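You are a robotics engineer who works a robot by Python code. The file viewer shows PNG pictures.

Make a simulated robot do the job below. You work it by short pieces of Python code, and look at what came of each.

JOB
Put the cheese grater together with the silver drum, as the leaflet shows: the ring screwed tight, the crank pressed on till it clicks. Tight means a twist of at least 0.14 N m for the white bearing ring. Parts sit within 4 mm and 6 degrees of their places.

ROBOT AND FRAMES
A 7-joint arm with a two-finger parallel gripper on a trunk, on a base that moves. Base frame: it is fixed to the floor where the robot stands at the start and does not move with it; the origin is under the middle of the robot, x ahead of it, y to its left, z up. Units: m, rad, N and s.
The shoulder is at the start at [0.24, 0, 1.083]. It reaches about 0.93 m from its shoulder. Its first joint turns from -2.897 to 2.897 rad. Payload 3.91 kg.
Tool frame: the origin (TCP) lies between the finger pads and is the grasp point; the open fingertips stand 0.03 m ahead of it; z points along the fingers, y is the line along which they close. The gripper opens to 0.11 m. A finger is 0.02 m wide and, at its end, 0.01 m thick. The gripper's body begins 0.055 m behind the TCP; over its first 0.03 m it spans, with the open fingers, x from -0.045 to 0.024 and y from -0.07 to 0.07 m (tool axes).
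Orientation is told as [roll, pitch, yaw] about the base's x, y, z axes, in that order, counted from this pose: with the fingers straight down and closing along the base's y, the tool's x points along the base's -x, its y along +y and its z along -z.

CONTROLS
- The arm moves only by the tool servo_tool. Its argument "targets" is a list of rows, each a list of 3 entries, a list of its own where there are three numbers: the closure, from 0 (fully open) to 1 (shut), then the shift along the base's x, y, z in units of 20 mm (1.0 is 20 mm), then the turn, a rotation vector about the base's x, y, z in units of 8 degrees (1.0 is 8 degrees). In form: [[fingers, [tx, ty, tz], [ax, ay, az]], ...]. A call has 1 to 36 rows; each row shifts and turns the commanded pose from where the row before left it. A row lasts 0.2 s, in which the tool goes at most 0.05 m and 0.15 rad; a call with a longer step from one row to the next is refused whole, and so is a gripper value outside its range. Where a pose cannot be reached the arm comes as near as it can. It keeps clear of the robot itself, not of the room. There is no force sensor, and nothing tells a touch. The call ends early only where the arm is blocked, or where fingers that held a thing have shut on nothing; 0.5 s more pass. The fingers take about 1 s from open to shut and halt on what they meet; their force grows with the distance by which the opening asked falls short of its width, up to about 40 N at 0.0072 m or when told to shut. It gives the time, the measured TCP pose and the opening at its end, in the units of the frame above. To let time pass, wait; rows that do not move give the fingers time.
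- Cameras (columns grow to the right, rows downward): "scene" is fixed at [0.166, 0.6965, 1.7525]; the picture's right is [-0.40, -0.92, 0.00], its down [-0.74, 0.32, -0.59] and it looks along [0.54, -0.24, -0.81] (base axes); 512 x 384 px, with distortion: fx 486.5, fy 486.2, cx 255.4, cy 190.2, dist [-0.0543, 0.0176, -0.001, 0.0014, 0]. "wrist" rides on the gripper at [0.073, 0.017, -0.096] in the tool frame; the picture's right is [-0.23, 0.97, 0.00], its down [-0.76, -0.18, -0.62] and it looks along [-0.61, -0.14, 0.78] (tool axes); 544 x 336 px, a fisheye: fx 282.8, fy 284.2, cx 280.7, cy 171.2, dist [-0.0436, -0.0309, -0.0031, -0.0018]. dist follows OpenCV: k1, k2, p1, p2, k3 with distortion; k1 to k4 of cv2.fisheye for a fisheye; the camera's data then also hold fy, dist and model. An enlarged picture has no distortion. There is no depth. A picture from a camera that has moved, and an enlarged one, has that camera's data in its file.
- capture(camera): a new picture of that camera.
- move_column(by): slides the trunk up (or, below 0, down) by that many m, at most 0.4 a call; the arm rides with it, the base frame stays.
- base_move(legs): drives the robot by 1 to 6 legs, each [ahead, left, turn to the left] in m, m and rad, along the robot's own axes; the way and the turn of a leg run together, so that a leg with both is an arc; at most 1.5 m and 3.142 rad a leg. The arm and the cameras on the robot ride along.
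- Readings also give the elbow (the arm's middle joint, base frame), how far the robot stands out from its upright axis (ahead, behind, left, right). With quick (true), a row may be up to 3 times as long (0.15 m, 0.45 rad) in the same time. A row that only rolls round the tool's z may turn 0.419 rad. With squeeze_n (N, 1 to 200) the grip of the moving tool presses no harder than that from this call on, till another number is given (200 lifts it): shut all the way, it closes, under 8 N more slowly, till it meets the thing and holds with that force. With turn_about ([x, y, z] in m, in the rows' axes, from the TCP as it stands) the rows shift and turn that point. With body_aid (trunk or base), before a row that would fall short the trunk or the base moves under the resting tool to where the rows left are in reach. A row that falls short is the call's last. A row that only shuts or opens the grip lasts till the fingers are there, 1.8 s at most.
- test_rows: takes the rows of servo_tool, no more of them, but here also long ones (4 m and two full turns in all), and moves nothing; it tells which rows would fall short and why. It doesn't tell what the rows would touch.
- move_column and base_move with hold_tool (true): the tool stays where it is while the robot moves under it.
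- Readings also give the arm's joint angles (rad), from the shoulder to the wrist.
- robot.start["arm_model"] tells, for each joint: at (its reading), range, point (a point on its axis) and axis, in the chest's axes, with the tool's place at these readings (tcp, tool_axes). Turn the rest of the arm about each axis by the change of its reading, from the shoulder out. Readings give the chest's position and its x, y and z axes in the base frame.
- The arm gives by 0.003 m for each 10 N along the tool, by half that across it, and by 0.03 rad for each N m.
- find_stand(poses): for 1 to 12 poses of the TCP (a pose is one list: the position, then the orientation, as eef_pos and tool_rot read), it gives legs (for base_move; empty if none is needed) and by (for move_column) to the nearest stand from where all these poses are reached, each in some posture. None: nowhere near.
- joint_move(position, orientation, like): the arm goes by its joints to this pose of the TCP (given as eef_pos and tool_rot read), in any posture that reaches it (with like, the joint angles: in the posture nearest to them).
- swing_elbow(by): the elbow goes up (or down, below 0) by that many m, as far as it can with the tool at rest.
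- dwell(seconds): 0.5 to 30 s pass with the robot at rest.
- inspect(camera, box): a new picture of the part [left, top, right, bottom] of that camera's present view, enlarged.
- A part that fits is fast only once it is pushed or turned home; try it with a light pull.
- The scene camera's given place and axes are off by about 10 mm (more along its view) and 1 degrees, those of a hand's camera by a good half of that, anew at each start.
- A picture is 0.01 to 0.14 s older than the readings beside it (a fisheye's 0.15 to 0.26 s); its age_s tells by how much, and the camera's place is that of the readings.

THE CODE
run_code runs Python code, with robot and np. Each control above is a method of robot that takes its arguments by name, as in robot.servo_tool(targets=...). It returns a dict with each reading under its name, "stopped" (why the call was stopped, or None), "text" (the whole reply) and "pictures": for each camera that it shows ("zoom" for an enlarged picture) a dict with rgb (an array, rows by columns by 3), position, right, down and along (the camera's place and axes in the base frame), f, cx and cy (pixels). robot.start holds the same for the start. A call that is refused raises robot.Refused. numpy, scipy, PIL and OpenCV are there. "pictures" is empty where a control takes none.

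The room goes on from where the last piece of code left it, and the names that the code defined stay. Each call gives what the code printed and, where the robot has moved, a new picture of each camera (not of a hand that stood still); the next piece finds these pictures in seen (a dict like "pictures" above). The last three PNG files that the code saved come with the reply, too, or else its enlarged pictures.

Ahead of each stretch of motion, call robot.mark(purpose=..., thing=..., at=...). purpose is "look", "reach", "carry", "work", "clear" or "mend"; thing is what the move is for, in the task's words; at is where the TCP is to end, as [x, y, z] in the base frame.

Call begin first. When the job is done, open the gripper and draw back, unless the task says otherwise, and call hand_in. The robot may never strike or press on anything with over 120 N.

Request:
begin()

```text
The code runs in /workdir/runs/start0.
time_s: 0.0
eef_pos: [0.2936, 0.3784, 1.204]
tool_rot: [0.0, -0.001, -0.002]
grip_width: 0.11
joint angles: [-0.379, 2.021, -1.0, 1.798, -0.956, 1.955, -0.709]
elbow: [0.5231, 0.1425, 1.2573]
trunk travel left (down, up): [-0.598, 0.085]
robot x, y, heading: [-0.0018, 0.0037, -0.005]
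stands out: [0.595, 0.34, 0.448, 0.34]
chest position: [0.1389, -0.0012, 1.0824]
chest axes: [[1.0, 0.0, 0.0], [0.0, 1.0, 0.0], [0.0, 0.0, 1.0]]
at 0 s; pictures: scene, wrist
```

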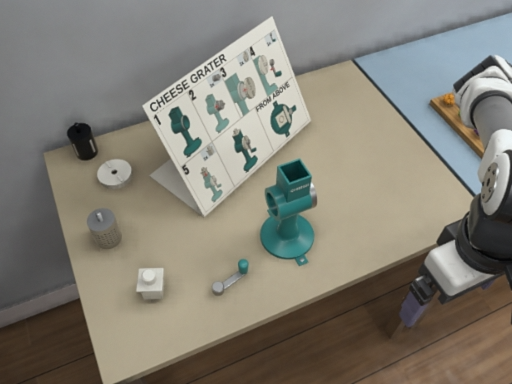

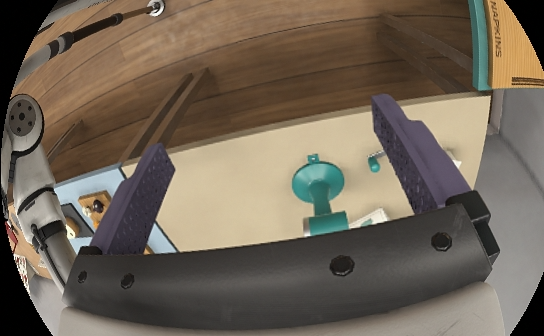

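```python
print(robot.start.keys())
print(robot.start['text'])
print(robot.start['arm_model'])
for k,v in robot.start['pictures'].items():
    print(k,{a:b for a,b in v.items() if a!='rgb'})
from PIL import Image
def zoom(cam,box,name):
    r=robot.inspect(camera=cam,box=box)
    p=r['pictures']['zoom']
    Image.fromarray(p['rgb']).save(name+'.png')
    return p
p=zoom('scene',[135,10,325,220],'leaf')
print({a:b for a,b in p.items() if a!='rgb'},p['rgb'].shape)
p=zoom('scene',[140,50,240,160],'leaf1')
p=zoom('scene',[210,15,310,125],'leaf2')
```

```text
dict_keys(['stopped', 'text', 'time_s', 'eef_pos', 'tool_rot', 'grip_width', 'joint angles', 'elbow', 'trunk travel left (down, up)', 'robot x, y, heading', 'stands out', 'chest position', 'chest axes', 'pictures', 'arm_model'])
time_s: 0.0
eef_pos: [0.2936, 0.3784, 1.204]
tool_rot: [0.0, -0.001, -0.002]
grip_width: 0.11
joint angles: [-0.379, 2.021, -1.0, 1.798, -0.956, 1.955, -0.709]
elbow: [0.5231, 0.1425, 1.2573]
trunk travel left (down, up): [-0.598, 0.085]
robot x, y, heading: [-0.0018, 0.0037, -0.005]
stands out: [0.595, 0.34, 0.448, 0.34]
chest position: [0.1389, -0.0012, 1.0824]
chest axes: [[1.0, 0.0, 0.0], [0.0, 1.0, 0.0], [0.0, 0.0, 1.0]]
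{'at': [-0.37804, 2.02127, -1.00077, 1.79804, -0.95714, 1.95477, -0.70878], 'range': [[-2.86234, 2.86234], [-1.15192, 2.16421], [-2.56563, 2.56563], [0.03491, 2.56563], [-2.86234, 2.86234], [-2.00713, 2.00713], [-3.00197, 3.00197]], 'point': [[0.1, 0.0, 0.1], [0.1, 0.0, 0.0], [0.1904, 0.0359, 0.047], [0.3825, 0.1442, 0.1739], [0.326, 0.2306, 0.2359], [0.1536, 0.3782, 0.3278], [0.1536, 0.3782, 0.2578]], 'axis': [[0.0, 0.0, -1.0], [0.3691, -0.9294, 0.0], [0.8366, 0.3323, 0.4354], [-0.1416, -0.6368, 0.7579], [-0.7041, 0.603, 0.3751], [-0.6504, -0.7596, 0.0001], [-0.0005, 0.0003, -1.0]], 'slides': [False, False, False, False, False, False, False], 'tcp': [0.1535, 0.3783, 0.1228], 'tool_axes': [[-1.0, -0.0005, 0.0005], [-0.0005, 1.0, 0.0003], [-0.0005, 0.0003, -1.0]]}
scene {'position': array([0.166 , 0.6965, 1.7525]), 'right': array([-0.4026, -0.9154,  0.    ]), 'down': array([-0.7371,  0.3242, -0.5929]), 'along': array([ 0.5427, -0.2387, -0.8053]), 'f': 486.5, 'cx': 255.4, 'cy': 190.2, 'fy': 486.2, 'dist': array([-0.0543,  0.0176, -0.001 ,  0.0014,  0.    ]), 'model': 'radial', 'age_s': 0.097}
wrist {'position': array([0.2213, 0.3953, 1.3   ]), 'right': array([0.2269, 0.974 , 0.    ]), 'down': array([ 0.7621, -0.1776,  0.6226]), 'along': array([ 0.6063, -0.1412, -0.7826]), 'f': 282.8, 'cx': 280.7, 'cy': 171.2, 'fy': 284.2, 'dist': array([-0.0436, -0.0309, -0.0031, -0.0018]), 'model': 'fisheye', 'age_s': 0.21}
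{'position': array([0.166 , 0.6965, 1.7525]), 'right': array([-0.4026, -0.9154,  0.    ]), 'down': array([-0.7371,  0.3242, -0.5929]), 'along': array([ 0.5427, -0.2387, -0.8053]), 'f': 880.8, 'cx': 302.9, 'cy': 329.6, 'age_s': 0.097} (384, 512, 3)
at 0 s; pictures: leaf.png, leaf1.png, leaf2.png
```

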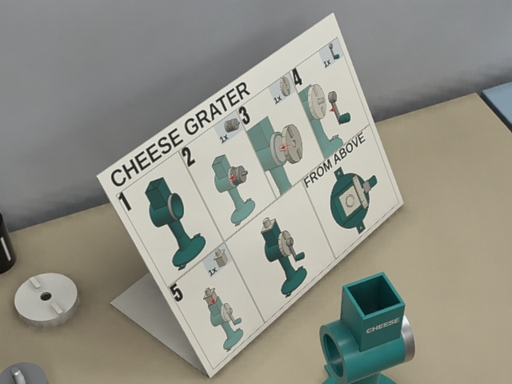

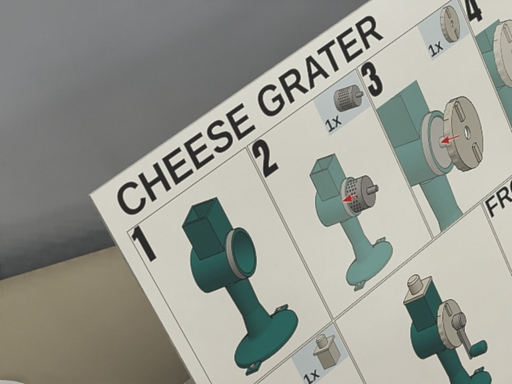

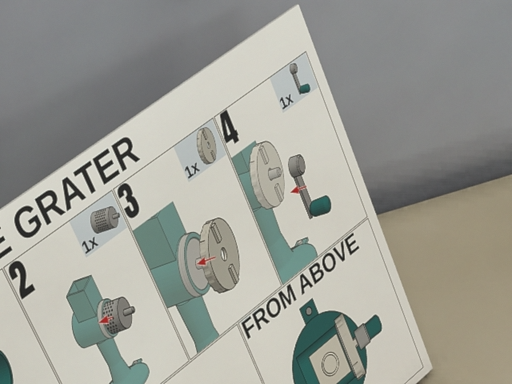

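```python
p=zoom('scene',[180,130,260,210],'a')
p=zoom('scene',[220,105,290,175],'b')
p=zoom('scene',[255,85,310,145],'c')
```

```text
at 0 s; pictures: a.png, b.png, c.png
```

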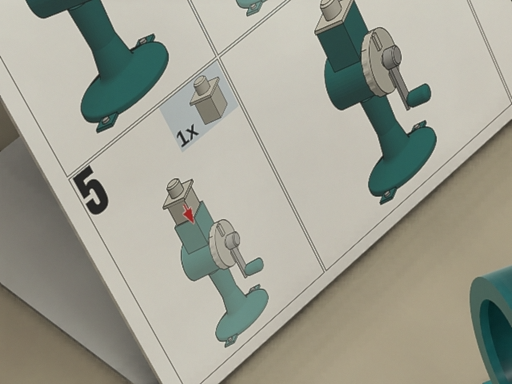

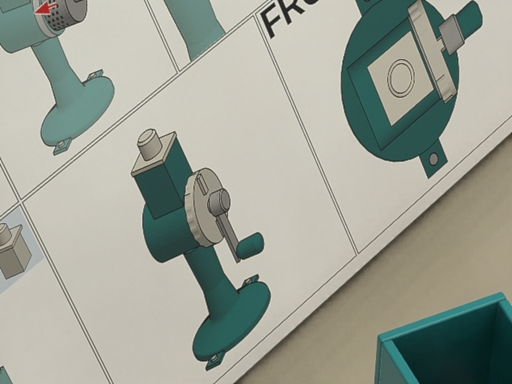

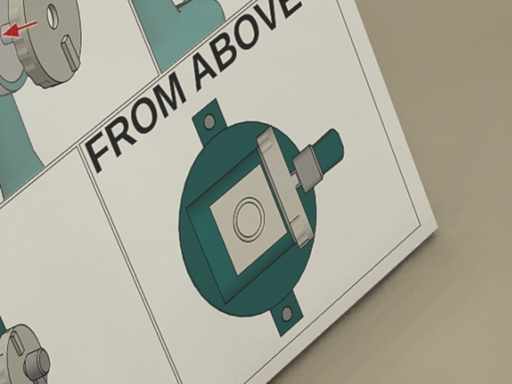

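```python
p=zoom('scene',[240,150,340,275],'a')
p=zoom('scene',[55,110,155,200],'b')
p=zoom('scene',[70,195,180,310],'c')
```

```text
at 0 s; pictures: a.png, b.png, c.png
```

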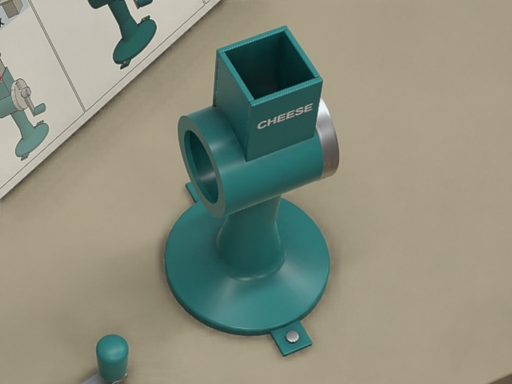

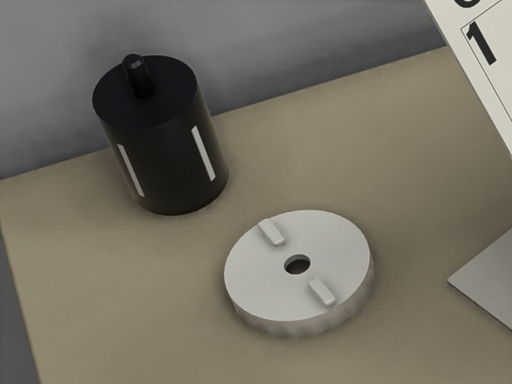

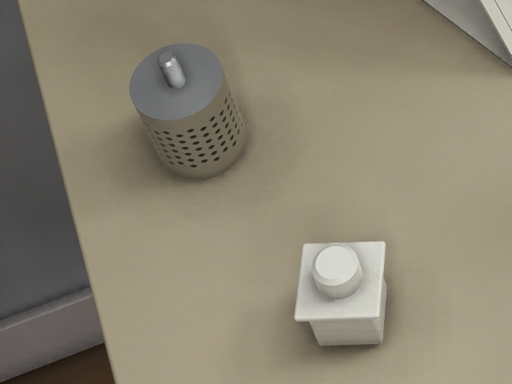

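```python
pc=zoom('scene',[200,250,264,298],'a')
pd=zoom('scene',[72,204,136,252],'b')
pw=zoom('wrist',[280,140,400,236],'c')
print({a:b for a,b in pw.items() if a!='rgb'})
```

```text
{'position': array([0.2213, 0.3953, 1.3   ]), 'right': array([0.2269, 0.974 , 0.    ]), 'down': array([ 0.7621, -0.1776,  0.6226]), 'along': array([ 0.6063, -0.1412, -0.7826]), 'f': 1165.6, 'cx': 2.8, 'cy': 194.8, 'age_s': 0.21}
at 0 s; pictures: a.png, b.png, c.png
```

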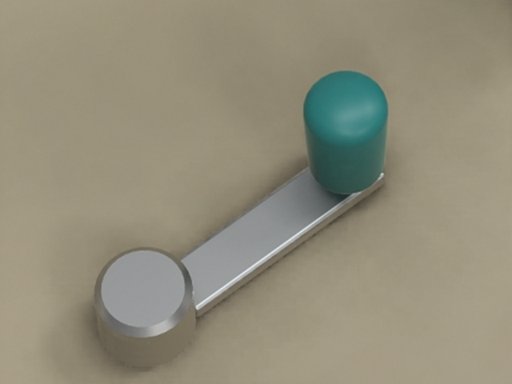

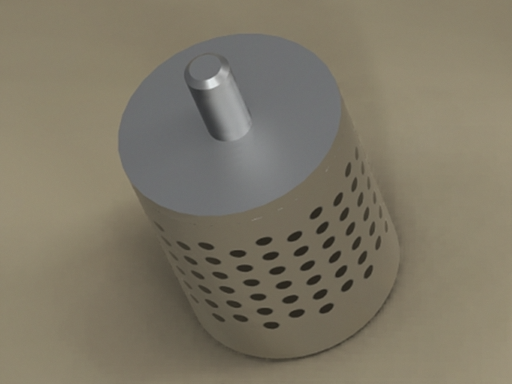

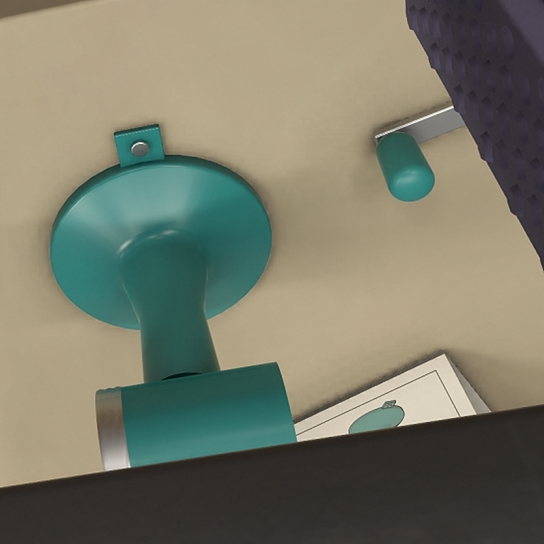

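```python
import cv2
from scipy.spatial.transform import Rotation as Rot
np.set_printoptions(precision=4,suppress=True,linewidth=150)
def ray(p,u,v):
    fy=p.get('fy',p['f'])
    if 'dist' in p:
        K=np.array([[p['f'],0,p['cx']],[0,fy,p['cy']],[0,0,1]])
        pt=np.array([[[u,v]]],float)
        if p['model']=='fisheye': x,y=cv2.fisheye.undistortPoints(pt,K,np.array(p['dist']))[0,0]
        else: x,y=cv2.undistortPoints(pt,K,np.array(p['dist']))[0,0]
    else:
        x=(u-p['cx'])/p['f'];y=(v-p['cy'])/fy
    d=p['along']+x*p['right']+y*p['down']
    return np.array(p['position']),d/np.linalg.norm(d)
def proj(p,X):
    X=np.atleast_2d(X)-p['position']
    c=np.stack([X@p['right'],X@p['down'],X@p['along']],1)
    fy=p.get('fy',p['f'])
    K=np.array([[p['f'],0,p['cx']],[0,fy,p['cy']],[0,0,1]])
    if 'dist' in p:
        if p['model']=='fisheye': return cv2.fisheye.projectPoints(c[None],np.zeros(3),np.zeros(3),K,np.array(p['dist']))[0][0]
        return cv2.projectPoints(c,np.zeros(3),np.zeros(3),K,np.array(p['dist']))[0][:,0]
    return np.stack([c[:,0]/c[:,2]*p['f']+p['cx'],c[:,1]/c[:,2]*fy+p['cy']],1)
def onz(p,u,v,z):
    o,d=ray(p,u,v);return o+d*(z-o[2])/d[2]
def tri(*obs):
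    A=np.zeros((3,3));b=np.zeros(3);rs=[]
    for p,u,v in obs:
        o,d=ray(p,u,v);M=np.eye(3)-np.outer(d,d);A+=M;b+=M@o;rs.append((o,M))
    X=np.linalg.solve(A,b)
    return X,[round(float(np.linalg.norm(M@(X-o))),4) for o,M in rs]
S0=robot.start['pictures']['scene'];W0=robot.start['pictures']['wrist']
pb=zoom('scene',[240,150,340,275],'a')
pb2=zoom('scene',[254,155,334,225],'b')
print(tri((pb,292.5,336),(pw,140,149)))
print(tri((pb,282,356.5),(pw,159,124)))
print(tri((pb,312,343),(pw,114,132)))
print(tri((pc,384,176),(pw,375,138)))
print(tri((pc,345,108),(pw,411,181)))
```

```text
(array([0.607 , 0.3858, 0.7775]), [0.0049, 0.0049])
(array([0.5986, 0.3983, 0.7693]), [0.0047, 0.0047])
(array([0.5995, 0.3728, 0.7684]), [0.0043, 0.0043])
(array([0.6253, 0.5112, 0.7819]), [0.0047, 0.0047])
(array([0.6304, 0.5202, 0.8179]), [0.0037, 0.0037])
at 0 s; pictures: a.png, b.png
```

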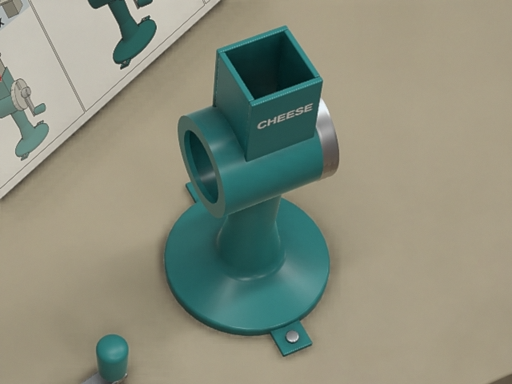

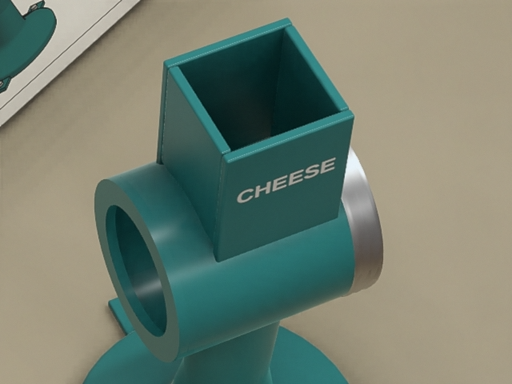

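```python
zt=0.765
for n,(u,v) in dict(tab_fl=(44,152),tab_nl=(104,384),tab_fr=(353,59),tab_nr_edge=(440,243),leaf_l=(204,216),leaf_r=(311,120),leaf_back=(151,176)).items():
    print(n,onz(S0,u,v,zt))
pe=zoom('scene',[55,110,155,200],'a')
pf=zoom('scene',[70,195,180,310],'b')
print('base',onz(pb,247,262,zt+0.005),onz(pb,165,260,zt+0.005),onz(pb,330,262,zt+0.005))
print('drum bottom',onz(pd,292,262,zt),onz(pd,400,250,zt),onz(pd,275,358,zt),onz(pd,190,305,zt))
print('ring',onz(pe,297,264,zt+0.015),onz(pe,225,275,zt+0.015),onz(pe,370,252,zt+0.015))
print('black',onz(pe,178,175,zt))
print('crank hub',onz(pc,143,287,zt+0.025),onz(pc,95,290,zt+0.025),onz(pc,193,290,zt+0.025))
print('pusher bottom',onz(pf,320,346,zt),onz(pf,383,343,zt))
for z in [0.98,1.0,1.02,1.04]:
    c=[onz(pb2,u,v,z) for u,v in [(164,62),(289,18),(354,113),(224,158)]]
    print(z,np.mean(c,0),[np.linalg.norm(c[i]-c[(i+1)%4]).round(4) for i in range(4)],np.degrees(np.arctan2(*(c[0]+c[1]-c[2]-c[3])[1::-1])))
im=Image.fromarray(S0['rgb']).resize((1536,1152),Image.LANCZOS);im.save('c.png')
```

```text
tab_fl [1.1794 0.8764 0.765 ]
tab_nl [0.517  0.8685 0.765 ]
tab_fr [ 1.1792 -0.0863  0.765 ]
tab_nr_edge [0.5157 0.0691 0.765 ]
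leaf_l [0.8105 0.5494 0.765 ]
leaf_r [0.9937 0.161  0.765 ]
leaf_back [0.9818 0.6325 0.765 ]
base [0.6772 0.3902 0.77  ] [0.7041 0.447  0.77  ] [0.6516 0.332  0.77  ]
drum bottom [0.8455 0.7779 0.765 ] [0.8365 0.7472 0.765 ] [0.8151 0.7903 0.765 ] [0.8431 0.8093 0.765 ]
ring [1.0208 0.7166 0.78  ] [1.0299 0.7584 0.78  ] [1.0121 0.6737 0.78  ]
black [1.1356 0.7685 0.765 ]
crank hub [0.613  0.5884 0.79  ] [0.6174 0.6006 0.79  ] [0.6067 0.5764 0.79  ]
pusher bottom [0.659  0.7445 0.765 ] [0.6444 0.7061 0.765 ]
0.98 [0.6994 0.3754 0.98  ] [np.float64(0.0524), np.float64(0.0504), np.float64(0.0529), np.float64(0.0495)] 1.1612631171524601
1.0 [0.6856 0.3837 1.    ] [np.float64(0.0511), np.float64(0.0491), np.float64(0.0516), np.float64(0.0482)] 1.1612631171523848
1.02 [0.6718 0.392  1.02  ] [np.float64(0.0497), np.float64(0.0478), np.float64(0.0502), np.float64(0.0469)] 1.1612631171523777
1.04 [0.658  0.4003 1.04  ] [np.float64(0.0484), np.float64(0.0465), np.float64(0.0488), np.float64(0.0456)] 1.161263117152365
at 0 s; pictures: a.png, b.png, c.png
```

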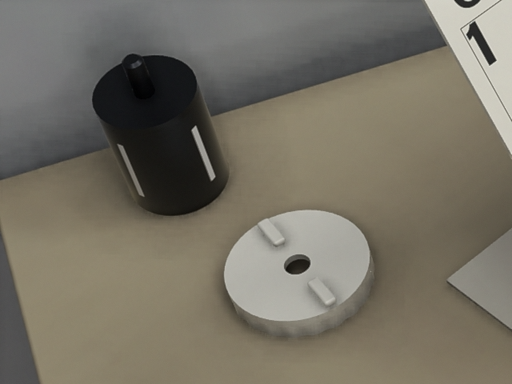

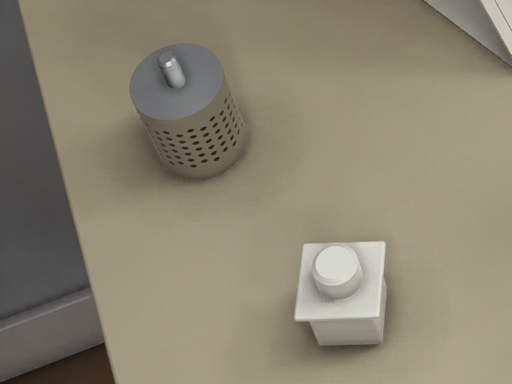

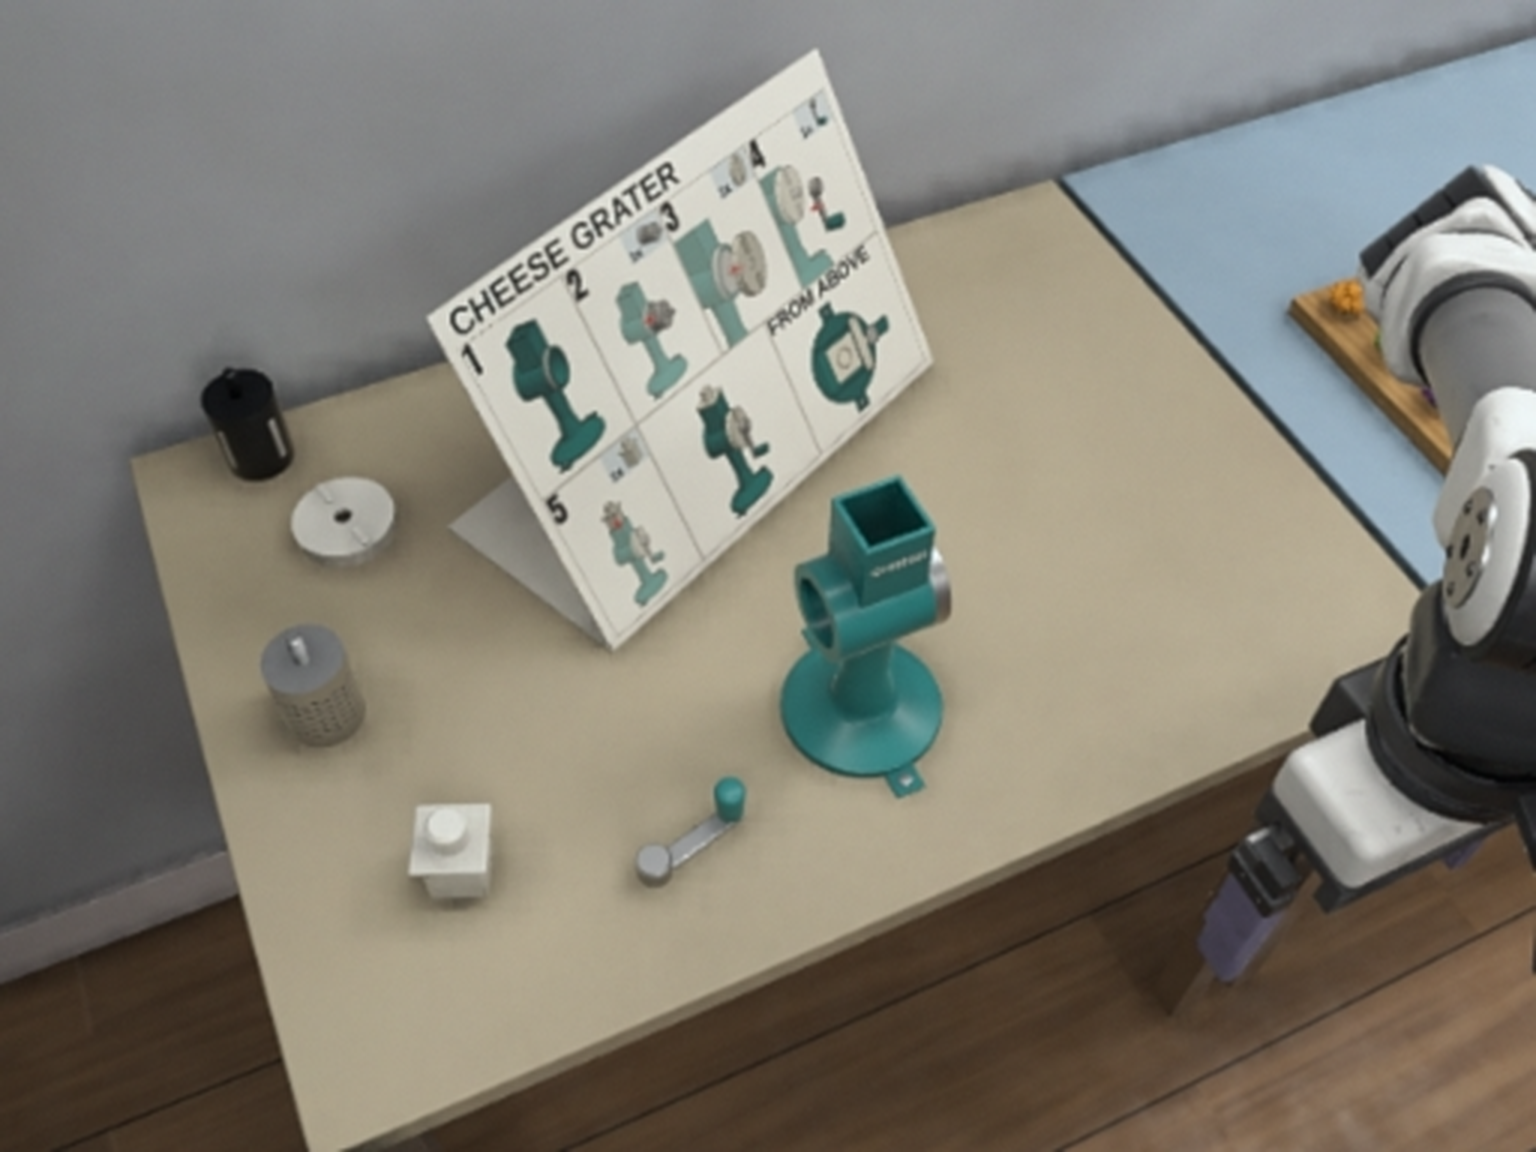

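```python
im=Image.fromarray(W0['rgb']).resize((1632,1008),Image.LANCZOS);im.save('c.png')
R0=np.diag([-1.,1,-1])
def rpy2R(r): return Rot.from_euler('xyz',r).as_matrix()@R0
def R2rpy(R): return Rot.from_matrix(R@R0.T).as_euler('xyz')
print(rpy2R([np.pi/2,0,0]))
poses=[[0.845,0.778,0.83,0,0,0],[1.02,0.717,0.80,0,0,0],[0.613,0.588,0.80,0,0,0],[0.67,0.72,0.85,0,0,0],[0.677,0.22,0.93,np.pi/2,0,0],[0.677,0.33,0.93,np.pi/2,0,0],[0.677,0.39,1.1,0,0,0]]
print(robot.find_stand(poses=poses)['text'])
```

```text
[[-1.  0.  0.]
 [ 0.  0.  1.]
 [ 0.  1. -0.]]
legs: [[0.225, 0.3, 0.0], [0.0, 0.0, 0.262]]
by: 0.0
at 0 s; pictures: scene, wrist, c.png
```

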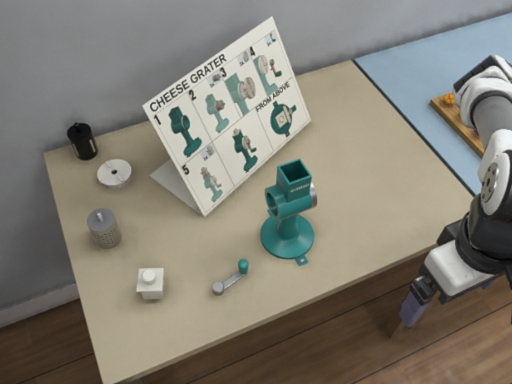

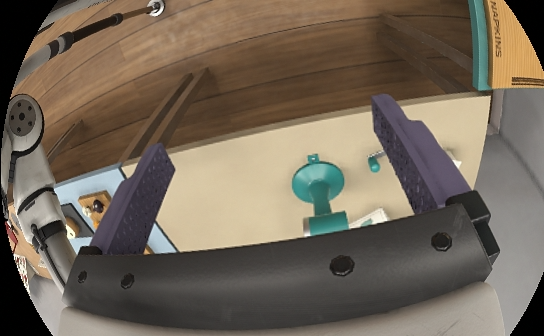

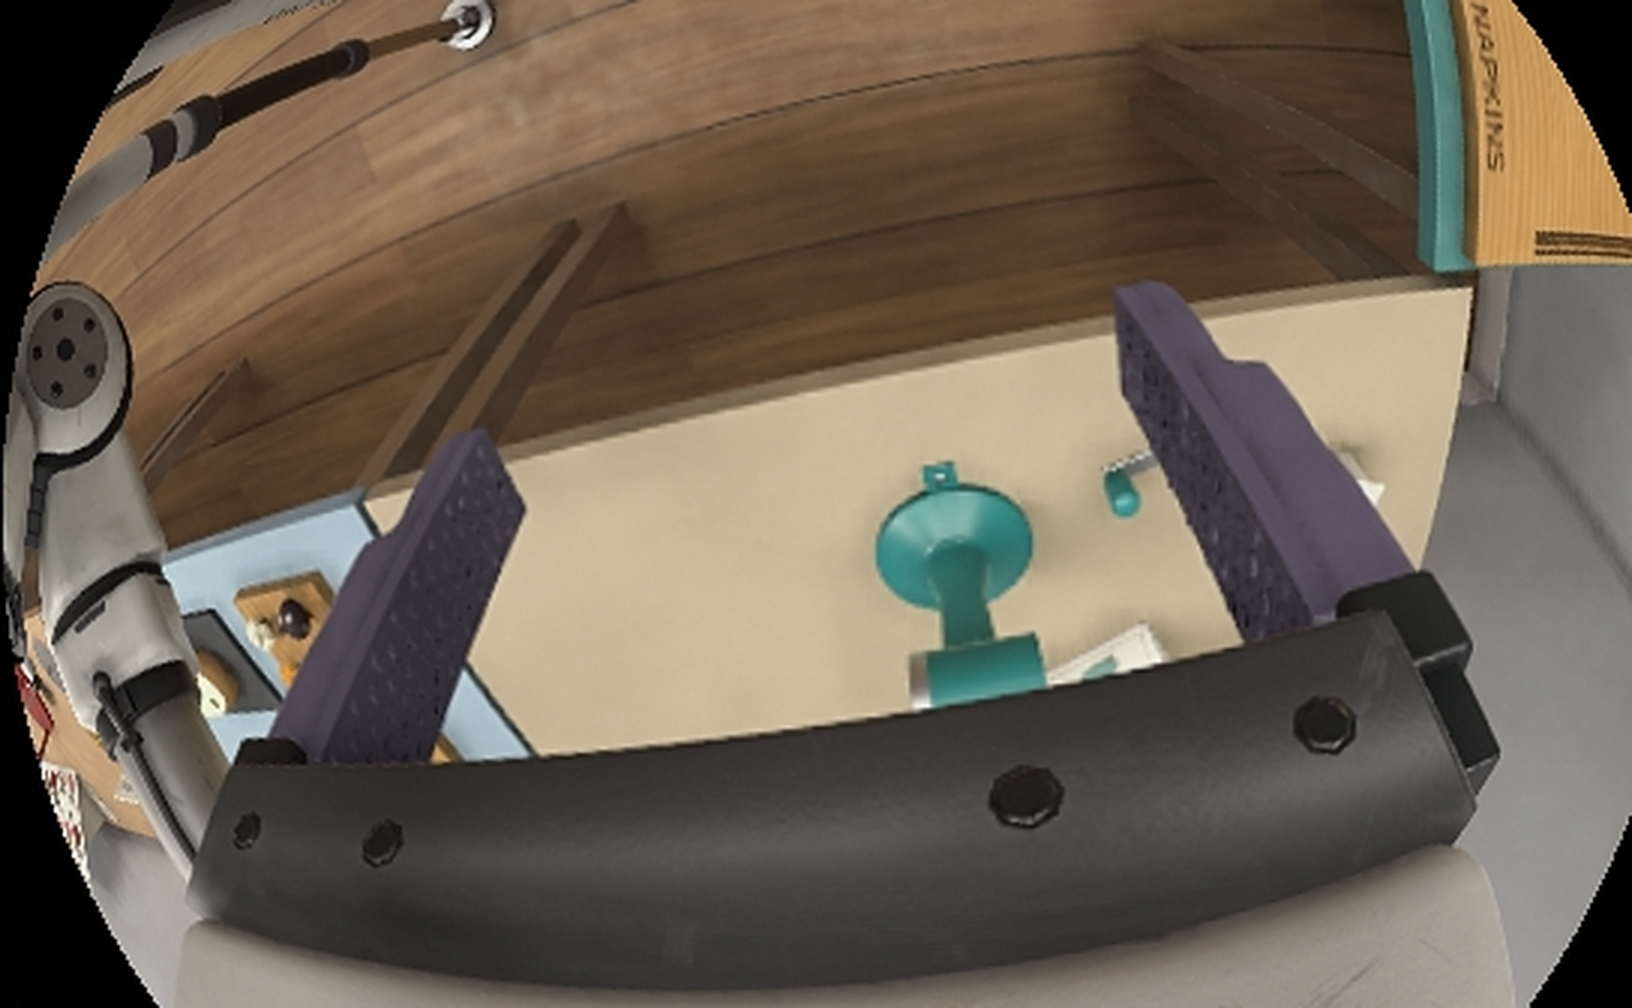

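```python
pa=zoom('wrist',[10,0,190,110],'a')
pa2=zoom('wrist',[360,0,544,140],'b')
print('rod foot',onz(W0,156,7,0),ray(W0,156,7),ray(W0,60,42),ray(W0,20,72))
print('side leg',onz(W0,382,18,0),'table leg',onz(W0,378,35,0),'table leg r',onz(W0,208,70,0))
for z in [0.7,0.765,0.85]:
    print(z,onz(W0,473,88,z),onz(W0,479,90,z),onz(W0,470,2,z),onz(W0,492,88,z))
print('corner',onz(W0,490,96,0.765),onz(W0,123,167,0.765), 'room corner',onz(W0,490,131,0))
```

```text
rod foot [ 0.1262 -0.1918  0.    ] (array([0.2213, 0.3953, 1.3   ]), array([-0.0665, -0.4107, -0.9093])) (array([0.2213, 0.3953, 1.3   ]), array([-0.1394, -0.7018, -0.6987])) (array([0.2213, 0.3953, 1.3   ]), array([-0.16  , -0.8216, -0.5472]))
side leg [0.4485 0.8291 0.    ] table leg [0.534  0.7959 0.    ] table leg r [ 0.5387 -0.0416  0.    ]
0.7 [0.5247 0.8612 0.7   ] [0.5323 0.8866 0.7   ] [0.2737 0.8644 0.7   ] [0.5286 0.9444 0.7   ]
0.765 [0.4919 0.8107 0.765 ] [0.4986 0.8333 0.765 ] [0.268  0.8136 0.765 ] [0.4953 0.8849 0.765 ]
0.85 [0.4489 0.7447 0.85  ] [0.4546 0.7638 0.85  ] [0.2606 0.7471 0.85  ] [0.4518 0.8071 0.85  ]
corner [0.5184 0.8792 0.765 ] [ 0.524  -0.1168  0.765 ] room corner [1.2129 1.6198 0.    ]
at 0 s; pictures: a.png, b.png
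```

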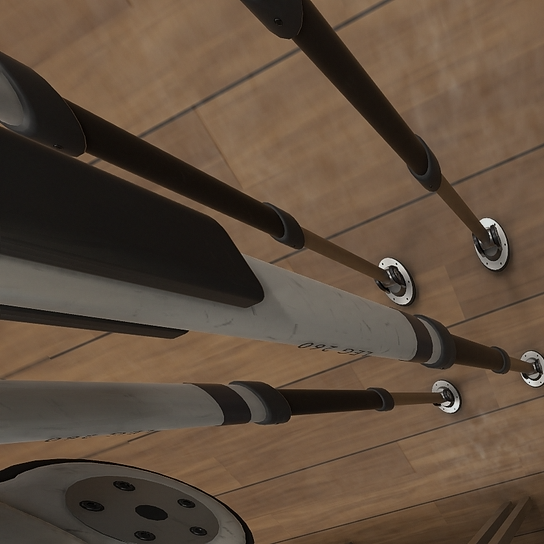

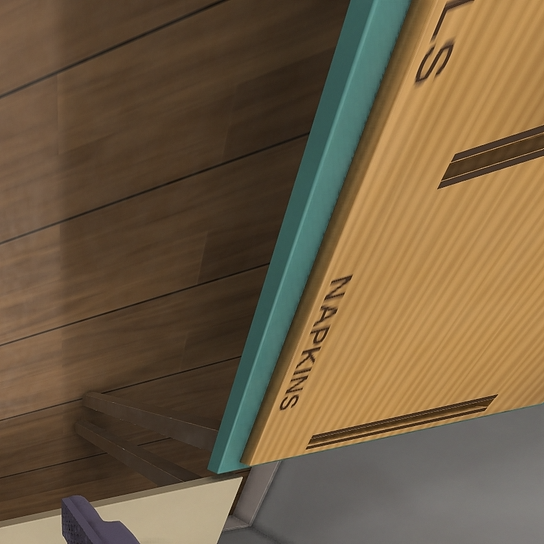

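```python
AM=robot.start['arm_model']
q0=np.array(AM['at']);QR=np.array(AM['range']);PT=np.array(AM['point']);AX=np.array(AM['axis']);AX/=np.linalg.norm(AX,axis=1)[:,None]
def fk(q,full=False):
    R=np.eye(3);t=np.zeros(3);ps=[];axs=[]
    for i in range(7):
        ps.append(R@PT[i]+t);axs.append(R@AX[i])
        Ri=Rot.from_rotvec(AX[i]*(q[i]-q0[i])).as_matrix()
        t=R@(PT[i]-Ri@PT[i])+t;R=R@Ri
    p=R@np.array(AM['tcp'])+t;Rt=R@np.array(AM['tool_axes']).T
    if full: return p,Rt,np.array(ps),np.array(axs)
    return p,Rt
def ik(p,R,q,n=60,w=0.05):
    q=q.copy();mid=QR.mean(1);hw=(QR[:,1]-QR[:,0])/2
    for k in range(n):
        pp,RR,ps,axs=fk(q,True)
        e=np.r_[p-pp,Rot.from_matrix(R@RR.T).as_rotvec()]
        J=np.vstack([np.cross(axs,pp-ps).T,axs.T])
        Ji=J.T@np.linalg.inv(J@J.T+1e-4*np.eye(6))
        g=-((q-mid)/hw)**5*(w if k<n-10 else 0)
        dq=Ji@e+(np.eye(7)-Ji@J)@g
        q=np.clip(q+dq*min(1,0.3/(np.abs(dq).max()+1e-9)),QR[:,0],QR[:,1])
    return q,np.linalg.norm(e[:3]),np.linalg.norm(e[3:])
def Rz(a): return Rot.from_euler('z',a).as_matrix()
def tochest(st,p,R):
    x,y,h,cz=st
    c=np.array([x,y,0])+Rz(h)@np.array([0.14,0,cz])
    return Rz(h).T@(np.array(p)-c),Rz(h).T@R
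def fromchest(st,p):
    x,y,h,cz=st
    return np.array([x,y,0])+Rz(h)@(np.array([0.14,0,cz])+p)
H=np.pi/2
seq=[('drum',[0.845,0.778,0.875],[0,0,0]),('drumup',[0.75,0.6,1.15],[0.3,0,0]),('over',[0.68,0.35,1.15],[1.1,0,0]),('pre',[0.677,0.2,0.93],[H,0,0]),('ins',[0.677,0.31,0.93],[H,0,0]),('over',[0.68,0.35,1.15],[1.1,0,0]),('ringup',[0.98,0.717,0.9],[0,0,0]),('ring',[1.02,0.717,0.80],[0,0,0]),('crank',[0.613,0.588,0.80],[0,0,-1.3]),('pusher',[0.67,0.72,0.86],[0,0,-0.36]),('chute',[0.677,0.39,1.13],[0,0,0])]
for st in [(0.15,0.4,0,1.083),(0.18,0.36,0.25,1.083),(0.17,0.42,0,1.13)]:
    print(st);q=q0.copy()
    for n,p,r in seq:
        pp,RR=tochest(st,p,rpy2R(r));q,e1,e2=ik(pp,RR,q,150)
        print('  ',n,q.round(2),round(e1,4),round(e2,4),'elbow',fromchest(st,fk(q,True)[2][3]).round(2))
print(robot.test_rows(targets=[[0,[20,0,-16],[0,0,0]]])['text'])
```

```text
(0.15, 0.4, 0, 1.083)
   drum [ 0.02  1.62 -1.64  1.42 -1.51  1.51 -1.74] 0.0 0.0 elbow [0.75 0.43 1.1 ]
   drumup [ 0.65  1.85 -1.03  1.93 -1.05  1.65 -1.68] 0.0 0.0 elbow [0.68 0.22 1.2 ]
   over [ 1.42  1.18 -0.78  2.15 -0.68  1.59 -2.14] 0.0 0.0 elbow [0.47 0.07 0.97]
   pre [ 1.77  0.7  -1.15  1.74 -0.71  1.96 -2.71] 0.0 0.0 elbow [0.37 0.16 0.82]
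   ins [ 1.87  0.52 -1.32  2.03 -0.84  1.8  -2.6 ] 0.0 0.0 elbow [0.37 0.21 0.78]
   over [ 1.44  1.2  -0.8   2.15 -0.67  1.57 -2.16] 0.0 0.0 elbow [0.46 0.06 0.98]
   ringup [-0.01  1.64 -1.63  0.97 -1.48  1.56 -2.17] 0.0 0.0 elbow [0.75 0.44 1.1 ]
   ring [-0.17  1.47 -1.62  0.59 -1.59  1.46 -2.38] 0.0 0.0 elbow [0.74 0.5  1.05]
   crank [ 0.52  1.58 -1.85  2.48 -1.79  1.39  0.13] 0.0 0.0 elbow [0.72 0.25 1.08]
   pusher [ 0.18  1.65 -1.67  2.08 -1.55  1.45 -0.89] 0.0 0.0 elbow [0.75 0.37 1.11]
   chute [ 1.3   1.92 -0.92  2.22 -0.88  1.81 -2.01] 0.0 0.0 elbow [0.51 0.09 1.23]
(0.18, 0.36, 0.25, 1.083)
   drum [ 0.33  1.63 -1.64  1.56 -1.51  1.5  -1.67] 0.0 0.0 elbow [0.77 0.42 1.1 ]
   drumup [ 0.97  1.84 -0.99  2.01 -1.01  1.65 -1.66] 0.0 0.0 elbow [0.69 0.22 1.2 ]
   over [ 1.71  1.14 -0.74  2.16 -0.64  1.65 -2.13] 0.0 0.0 elbow [0.47 0.09 0.96]
   pre [ 2.08  0.72 -1.16  1.72 -0.68  2.01 -2.72] 0.0003 0.0013 elbow [0.38 0.17 0.82]
   ins [ 2.19  0.51 -1.3   2.03 -0.81  1.88 -2.58] 0.0 0.0 elbow [0.38 0.24 0.77]
   over [ 1.73  1.16 -0.76  2.16 -0.63  1.64 -2.15] 0.0 0.0 elbow [0.47 0.08 0.96]
   ringup [ 0.35  1.65 -1.63  1.16 -1.48  1.55 -2.08] 0.0 0.0 elbow [0.77 0.42 1.11]
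   ring [ 0.24  1.49 -1.66  0.88 -1.58  1.45 -2.24] 0.0 0.0 elbow [0.77 0.46 1.05]
   crank [ 0.81  1.59 -1.88  2.56 -1.82  1.39  0.18] 0.0 0.0 elbow [0.73 0.26 1.08]
   pusher [ 0.47  1.65 -1.67  2.18 -1.56  1.45 -0.83] 0.0 0.0 elbow [0.77 0.38 1.11]
   chute [ 1.64  1.9  -0.87  2.27 -0.85  1.83 -2.04] 0.0 0.0 elbow [0.5  0.1  1.22]
(0.17, 0.42, 0, 1.13)
   drum [ 0.08  1.56 -1.69  1.54 -1.58  1.45 -1.68] 0.0 0.0 elbow [0.77 0.43 1.12]
   drumup [ 0.75  1.78 -1.07  2.1  -1.09  1.58 -1.66] 0.0 0.0 elbow [0.69 0.21 1.22]
   over [ 1.56  1.09 -0.88  2.21 -0.69  1.64 -2.24] 0.0 0.0 elbow [0.44 0.09 0.98]
   pre [ 1.88  0.74 -1.3   1.65 -0.72  2.01 -2.88] 0.0005 0.0023 elbow [0.37 0.17 0.87]
   ins [ 2.04  0.55 -1.49  1.96 -0.85  1.87 -2.75] 0.0 0.0 elbow [0.36 0.23 0.83]
   over [ 1.57  1.1  -0.9   2.21 -0.69  1.63 -2.25] 0.0 0.0 elbow [0.44 0.09 0.99]
   ringup [ 0.09  1.58 -1.66  1.15 -1.53  1.5  -2.09] 0.0 0.0 elbow [0.77 0.42 1.13]
   ring [-0.04  1.41 -1.67  0.81 -1.62  1.39 -2.28] 0.0 0.0 elbow [0.76 0.47 1.07]
   crank [ 0.56  1.51 -2.02  2.51 -1.97  1.36  0.16] 0.0 0.0 elbow [0.73 0.26 1.09]
   pusher [ 0.21  1.59 -1.77  2.16 -1.66  1.4  -0.83] 0.0 0.0 elbow [0.77 0.38 1.13]
   chute [ 1.41  1.86 -0.97  2.36 -0.94  1.75 -2.04] 0.0 0.0 elbow [0.49 0.09 1.25]
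every row is in reach
at 0 s; pictures: scene, wrist
```

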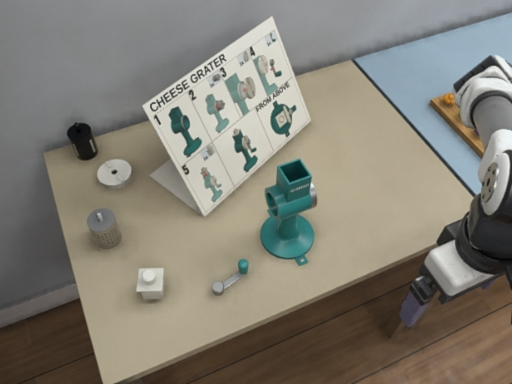

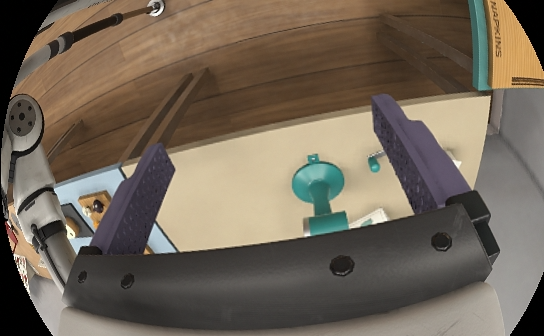

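```python
for uv in [(446,396),(535,369),(396,281),(491,244)]: print(onz(pa,*uv,0))
def onplane(p,u,v,P,n):
    o,d=ray(p,u,v);n=np.array(n,float);return o+d*((np.array(P)-o)@n)/(d@n)
L=onz(S0,204.5,216.5,zt);Rr=onz(S0,311,120.5,zt);e=(Rr-L)/np.linalg.norm(Rr-L)
print(L,Rr,onplane(S0,143,105.5,L,e),onplane(S0,272,16.5,Rr,e))
pa3=zoom('wrist',[0,40,110,250],'a')
pa4=zoom('wrist',[60,0,330,60],'b')
pa5=zoom('wrist',[400,0,544,40],'c')
```

```text
[ 0.1226 -0.1942  0.    ]
[0.1258 0.1525 0.    ]
[-0.1626 -0.1815  0.    ]
[-0.1622  0.1348  0.    ]
[0.8086 0.5488 0.765 ] [0.992  0.1619 0.765 ] [0.9428 0.6124 1.0402] [1.1299 0.2272 1.0333]
at 0 s; pictures: a.png, b.png, c.png
```

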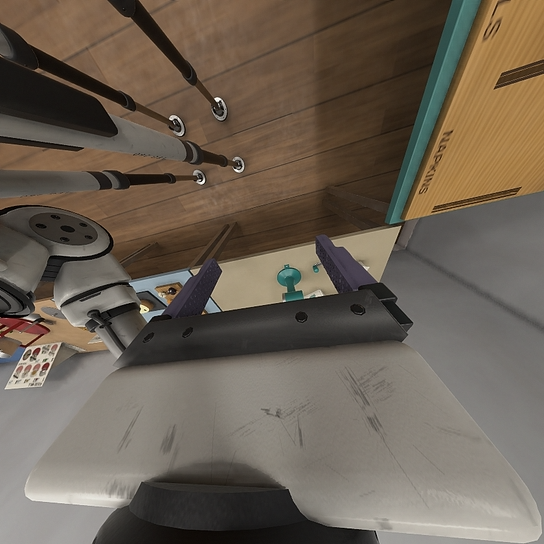

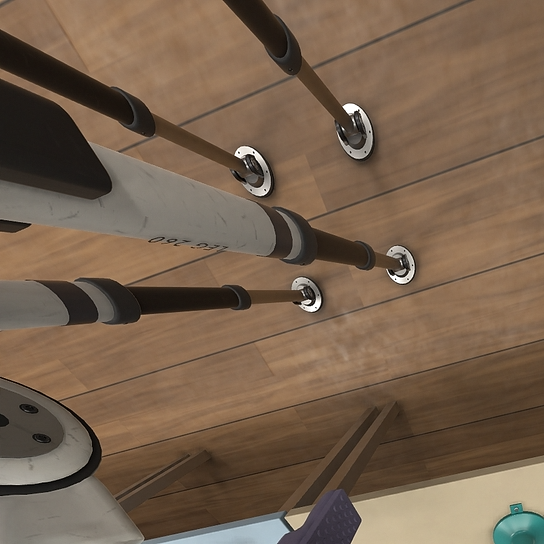

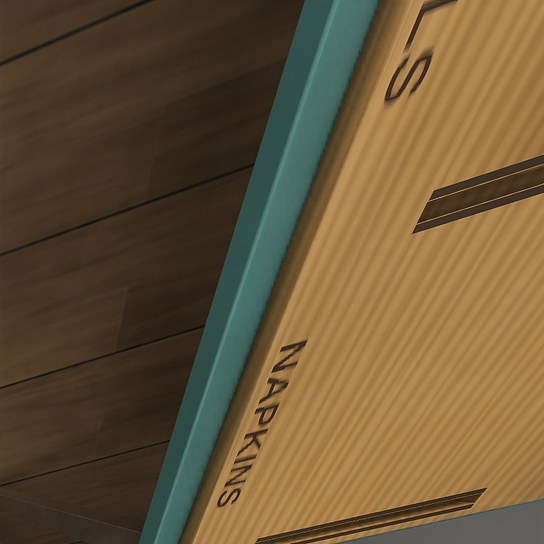

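```python
import time,pickle
def Z(cam,box): return robot.inspect(camera=cam,box=[int(b) for b in box])['pictures']['zoom']
def mosaic(tiles,f,xr,yr):
    W=int((xr[1]-xr[0])*f);Hh=int((yr[1]-yr[0])*f)
    cx=-xr[0]*f;cy=-yr[0]*f
    acc=np.zeros((Hh,W,3),np.float32);ws=np.zeros((Hh,W),np.float32)
    for t in tiles:
        s=f/t['f'];M=np.array([[s,0,cx-s*t['cx']],[0,s,cy-s*t['cy']]])
        h,w=t['rgb'].shape[:2]
        wy=np.minimum(np.arange(h),np.arange(h)[::-1]);wx=np.minimum(np.arange(w),np.arange(w)[::-1])
        wt=(np.minimum(wy[:,None],wx[None,:])+0.5).astype(np.float32)*(1/s)**4
        wi=cv2.warpAffine(wt.astype(np.float32),M,(W,Hh))
        acc+=cv2.warpAffine(t['rgb'].astype(np.float32),M,(W,Hh),flags=cv2.INTER_CUBIC,borderMode=cv2.BORDER_REPLICATE)*wi[...,None];ws+=wi
    p={k:tiles[0][k] for k in ['position','right','down','along']}
    p.update(f=f,cx=cx,cy=cy,rgb=np.clip(acc/(ws[...,None]+1e-9),0,255).astype(np.uint8))
    return p
t0=time.time()
tl=[Z('scene',[x,y,x+96,y+72]) for x in range(30,400,85) for y in list(range(8,300,64))+[312]]
SM=mosaic(tl,2500,(-0.46,0.42),(-0.38,0.40));print(time.time()-t0,SM['rgb'].shape)
def wmos(xs=range(100,440,64),ys=range(10,200,60),f=1200,xr=(-0.85,0.95),yr=(-0.7,0.35)):
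    tl=[Z('wrist',[x,y,x+80,y+80]) for x in xs for y in ys]
    return mosaic(tl,f,xr,yr)
WM={}
def snap(name,r):
    WM[name]=wmos();WM[name]['tcp']=np.array(r['eef_pos']);WM[name]['R']=rpy2R(r['tool_rot']);WM[name]['read']={k:v for k,v in r.items() if k not in('pictures','arm_model')}
    return WM[name]
m=snap('w0',robot.start);print(time.time()-t0)
Image.fromarray(m['rgb']).resize((1440,840)).save('a.png')
Image.fromarray(SM['rgb']).resize((1100,975)).save('b.png')
# emulate the stand
def emu(st,poses,start=None):
    p=np.array(robot.start['eef_pos']);R=rpy2R(robot.start['tool_rot']);rows=[]
    for P,r in poses:
        P2=Rz(st[2]).T@(np.array(P)-[st[0],st[1],0]);R2=Rz(st[2]).T@rpy2R(r)
        rows.append([0,list((P2-p)/0.02),list(Rot.from_matrix(R2@R.T).as_rotvec()/np.radians(8))]);p,R=P2,R2
    return robot.test_rows(targets=rows)['text']
print(emu((0.17,0.42,-0.25),[([0.845,0.778,0.875],[0,0,0]),([0.78,0.65,1.1],[0.3,0,0]),([0.70,0.33,1.13],[1.2,0,0]),([0.677,0.19,1.03],[H,0,0]),([0.677,0.19,0.93],[H,0,0]),([0.677,0.31,0.93],[H,0,0])]))
```

```text
18.96051526069641 (1950, 2200, 3)
41.85838270187378
every row is in reach
at 0 s; pictures: scene, wrist, a.png, b.png
```

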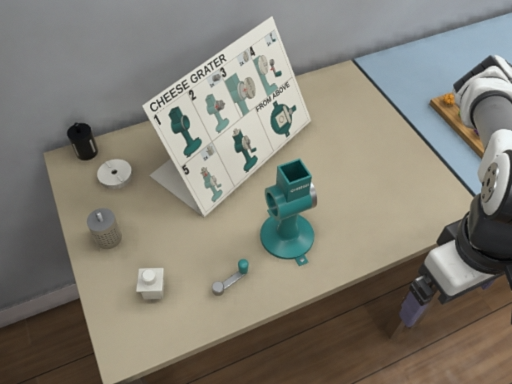

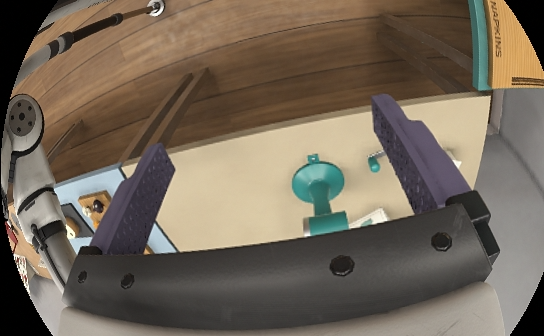

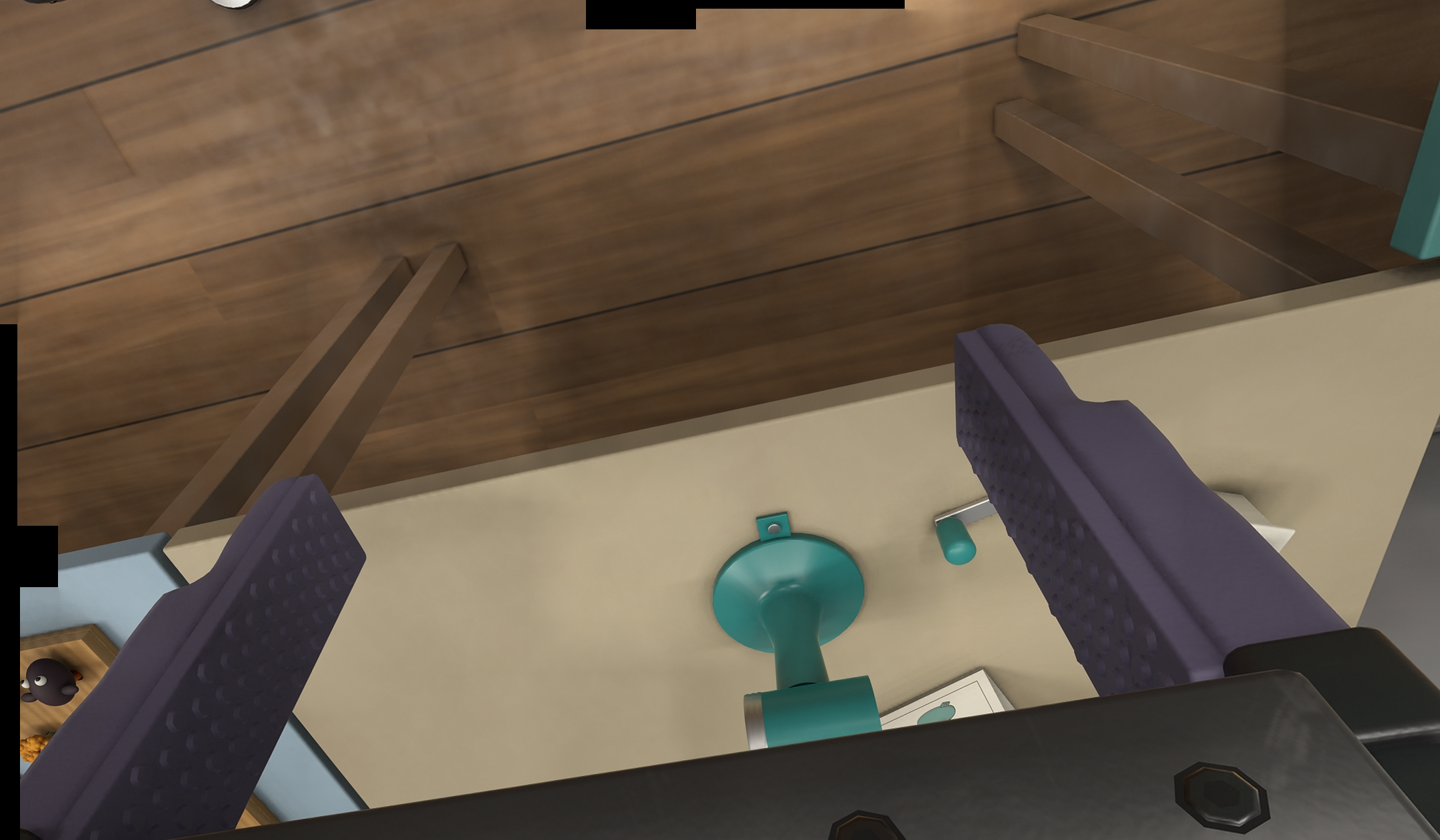

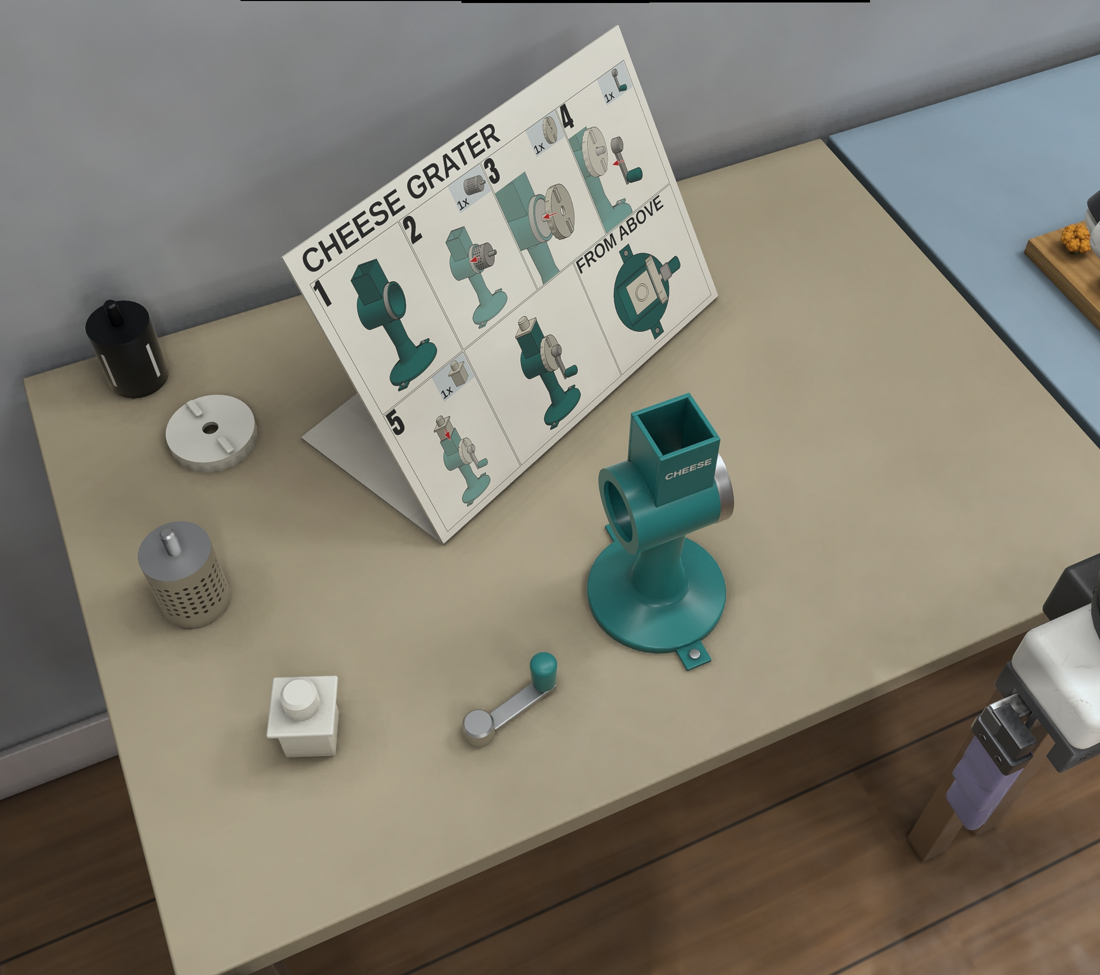

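```python
sg0=Z('scene',[385,270,465,330])
robot.mark(purpose='reach',thing='silver drum',at=[0.845,0.778,0.875])
r=robot.base_move(legs=[[0.1166,0.439,-0.25]])
print(r['text'])
```

```text
time_s: 4.2
eef_pos: [0.5495, 0.7167, 1.2054]
tool_rot: [-0.001, 0.001, -0.253]
grip_width: 0.11
joint angles: [-0.379, 2.021, -1.0, 1.798, -0.956, 1.955, -0.709]
elbow: [0.7113, 0.4328, 1.2582]
trunk travel left (down, up): [-0.598, 0.085]
robot x, y, heading: [0.172, 0.418, -0.256]
stands out: [0.594, 0.34, 0.448, 0.34]
chest position: [0.3069, 0.3885, 1.0828]
chest axes: [[0.9681, -0.2506, 0.0002], [0.2506, 0.9681, 0.0002], [-0.0002, -0.0002, 1.0]]
at 4 s; pictures: scene, wrist, 083_zoom.png
```

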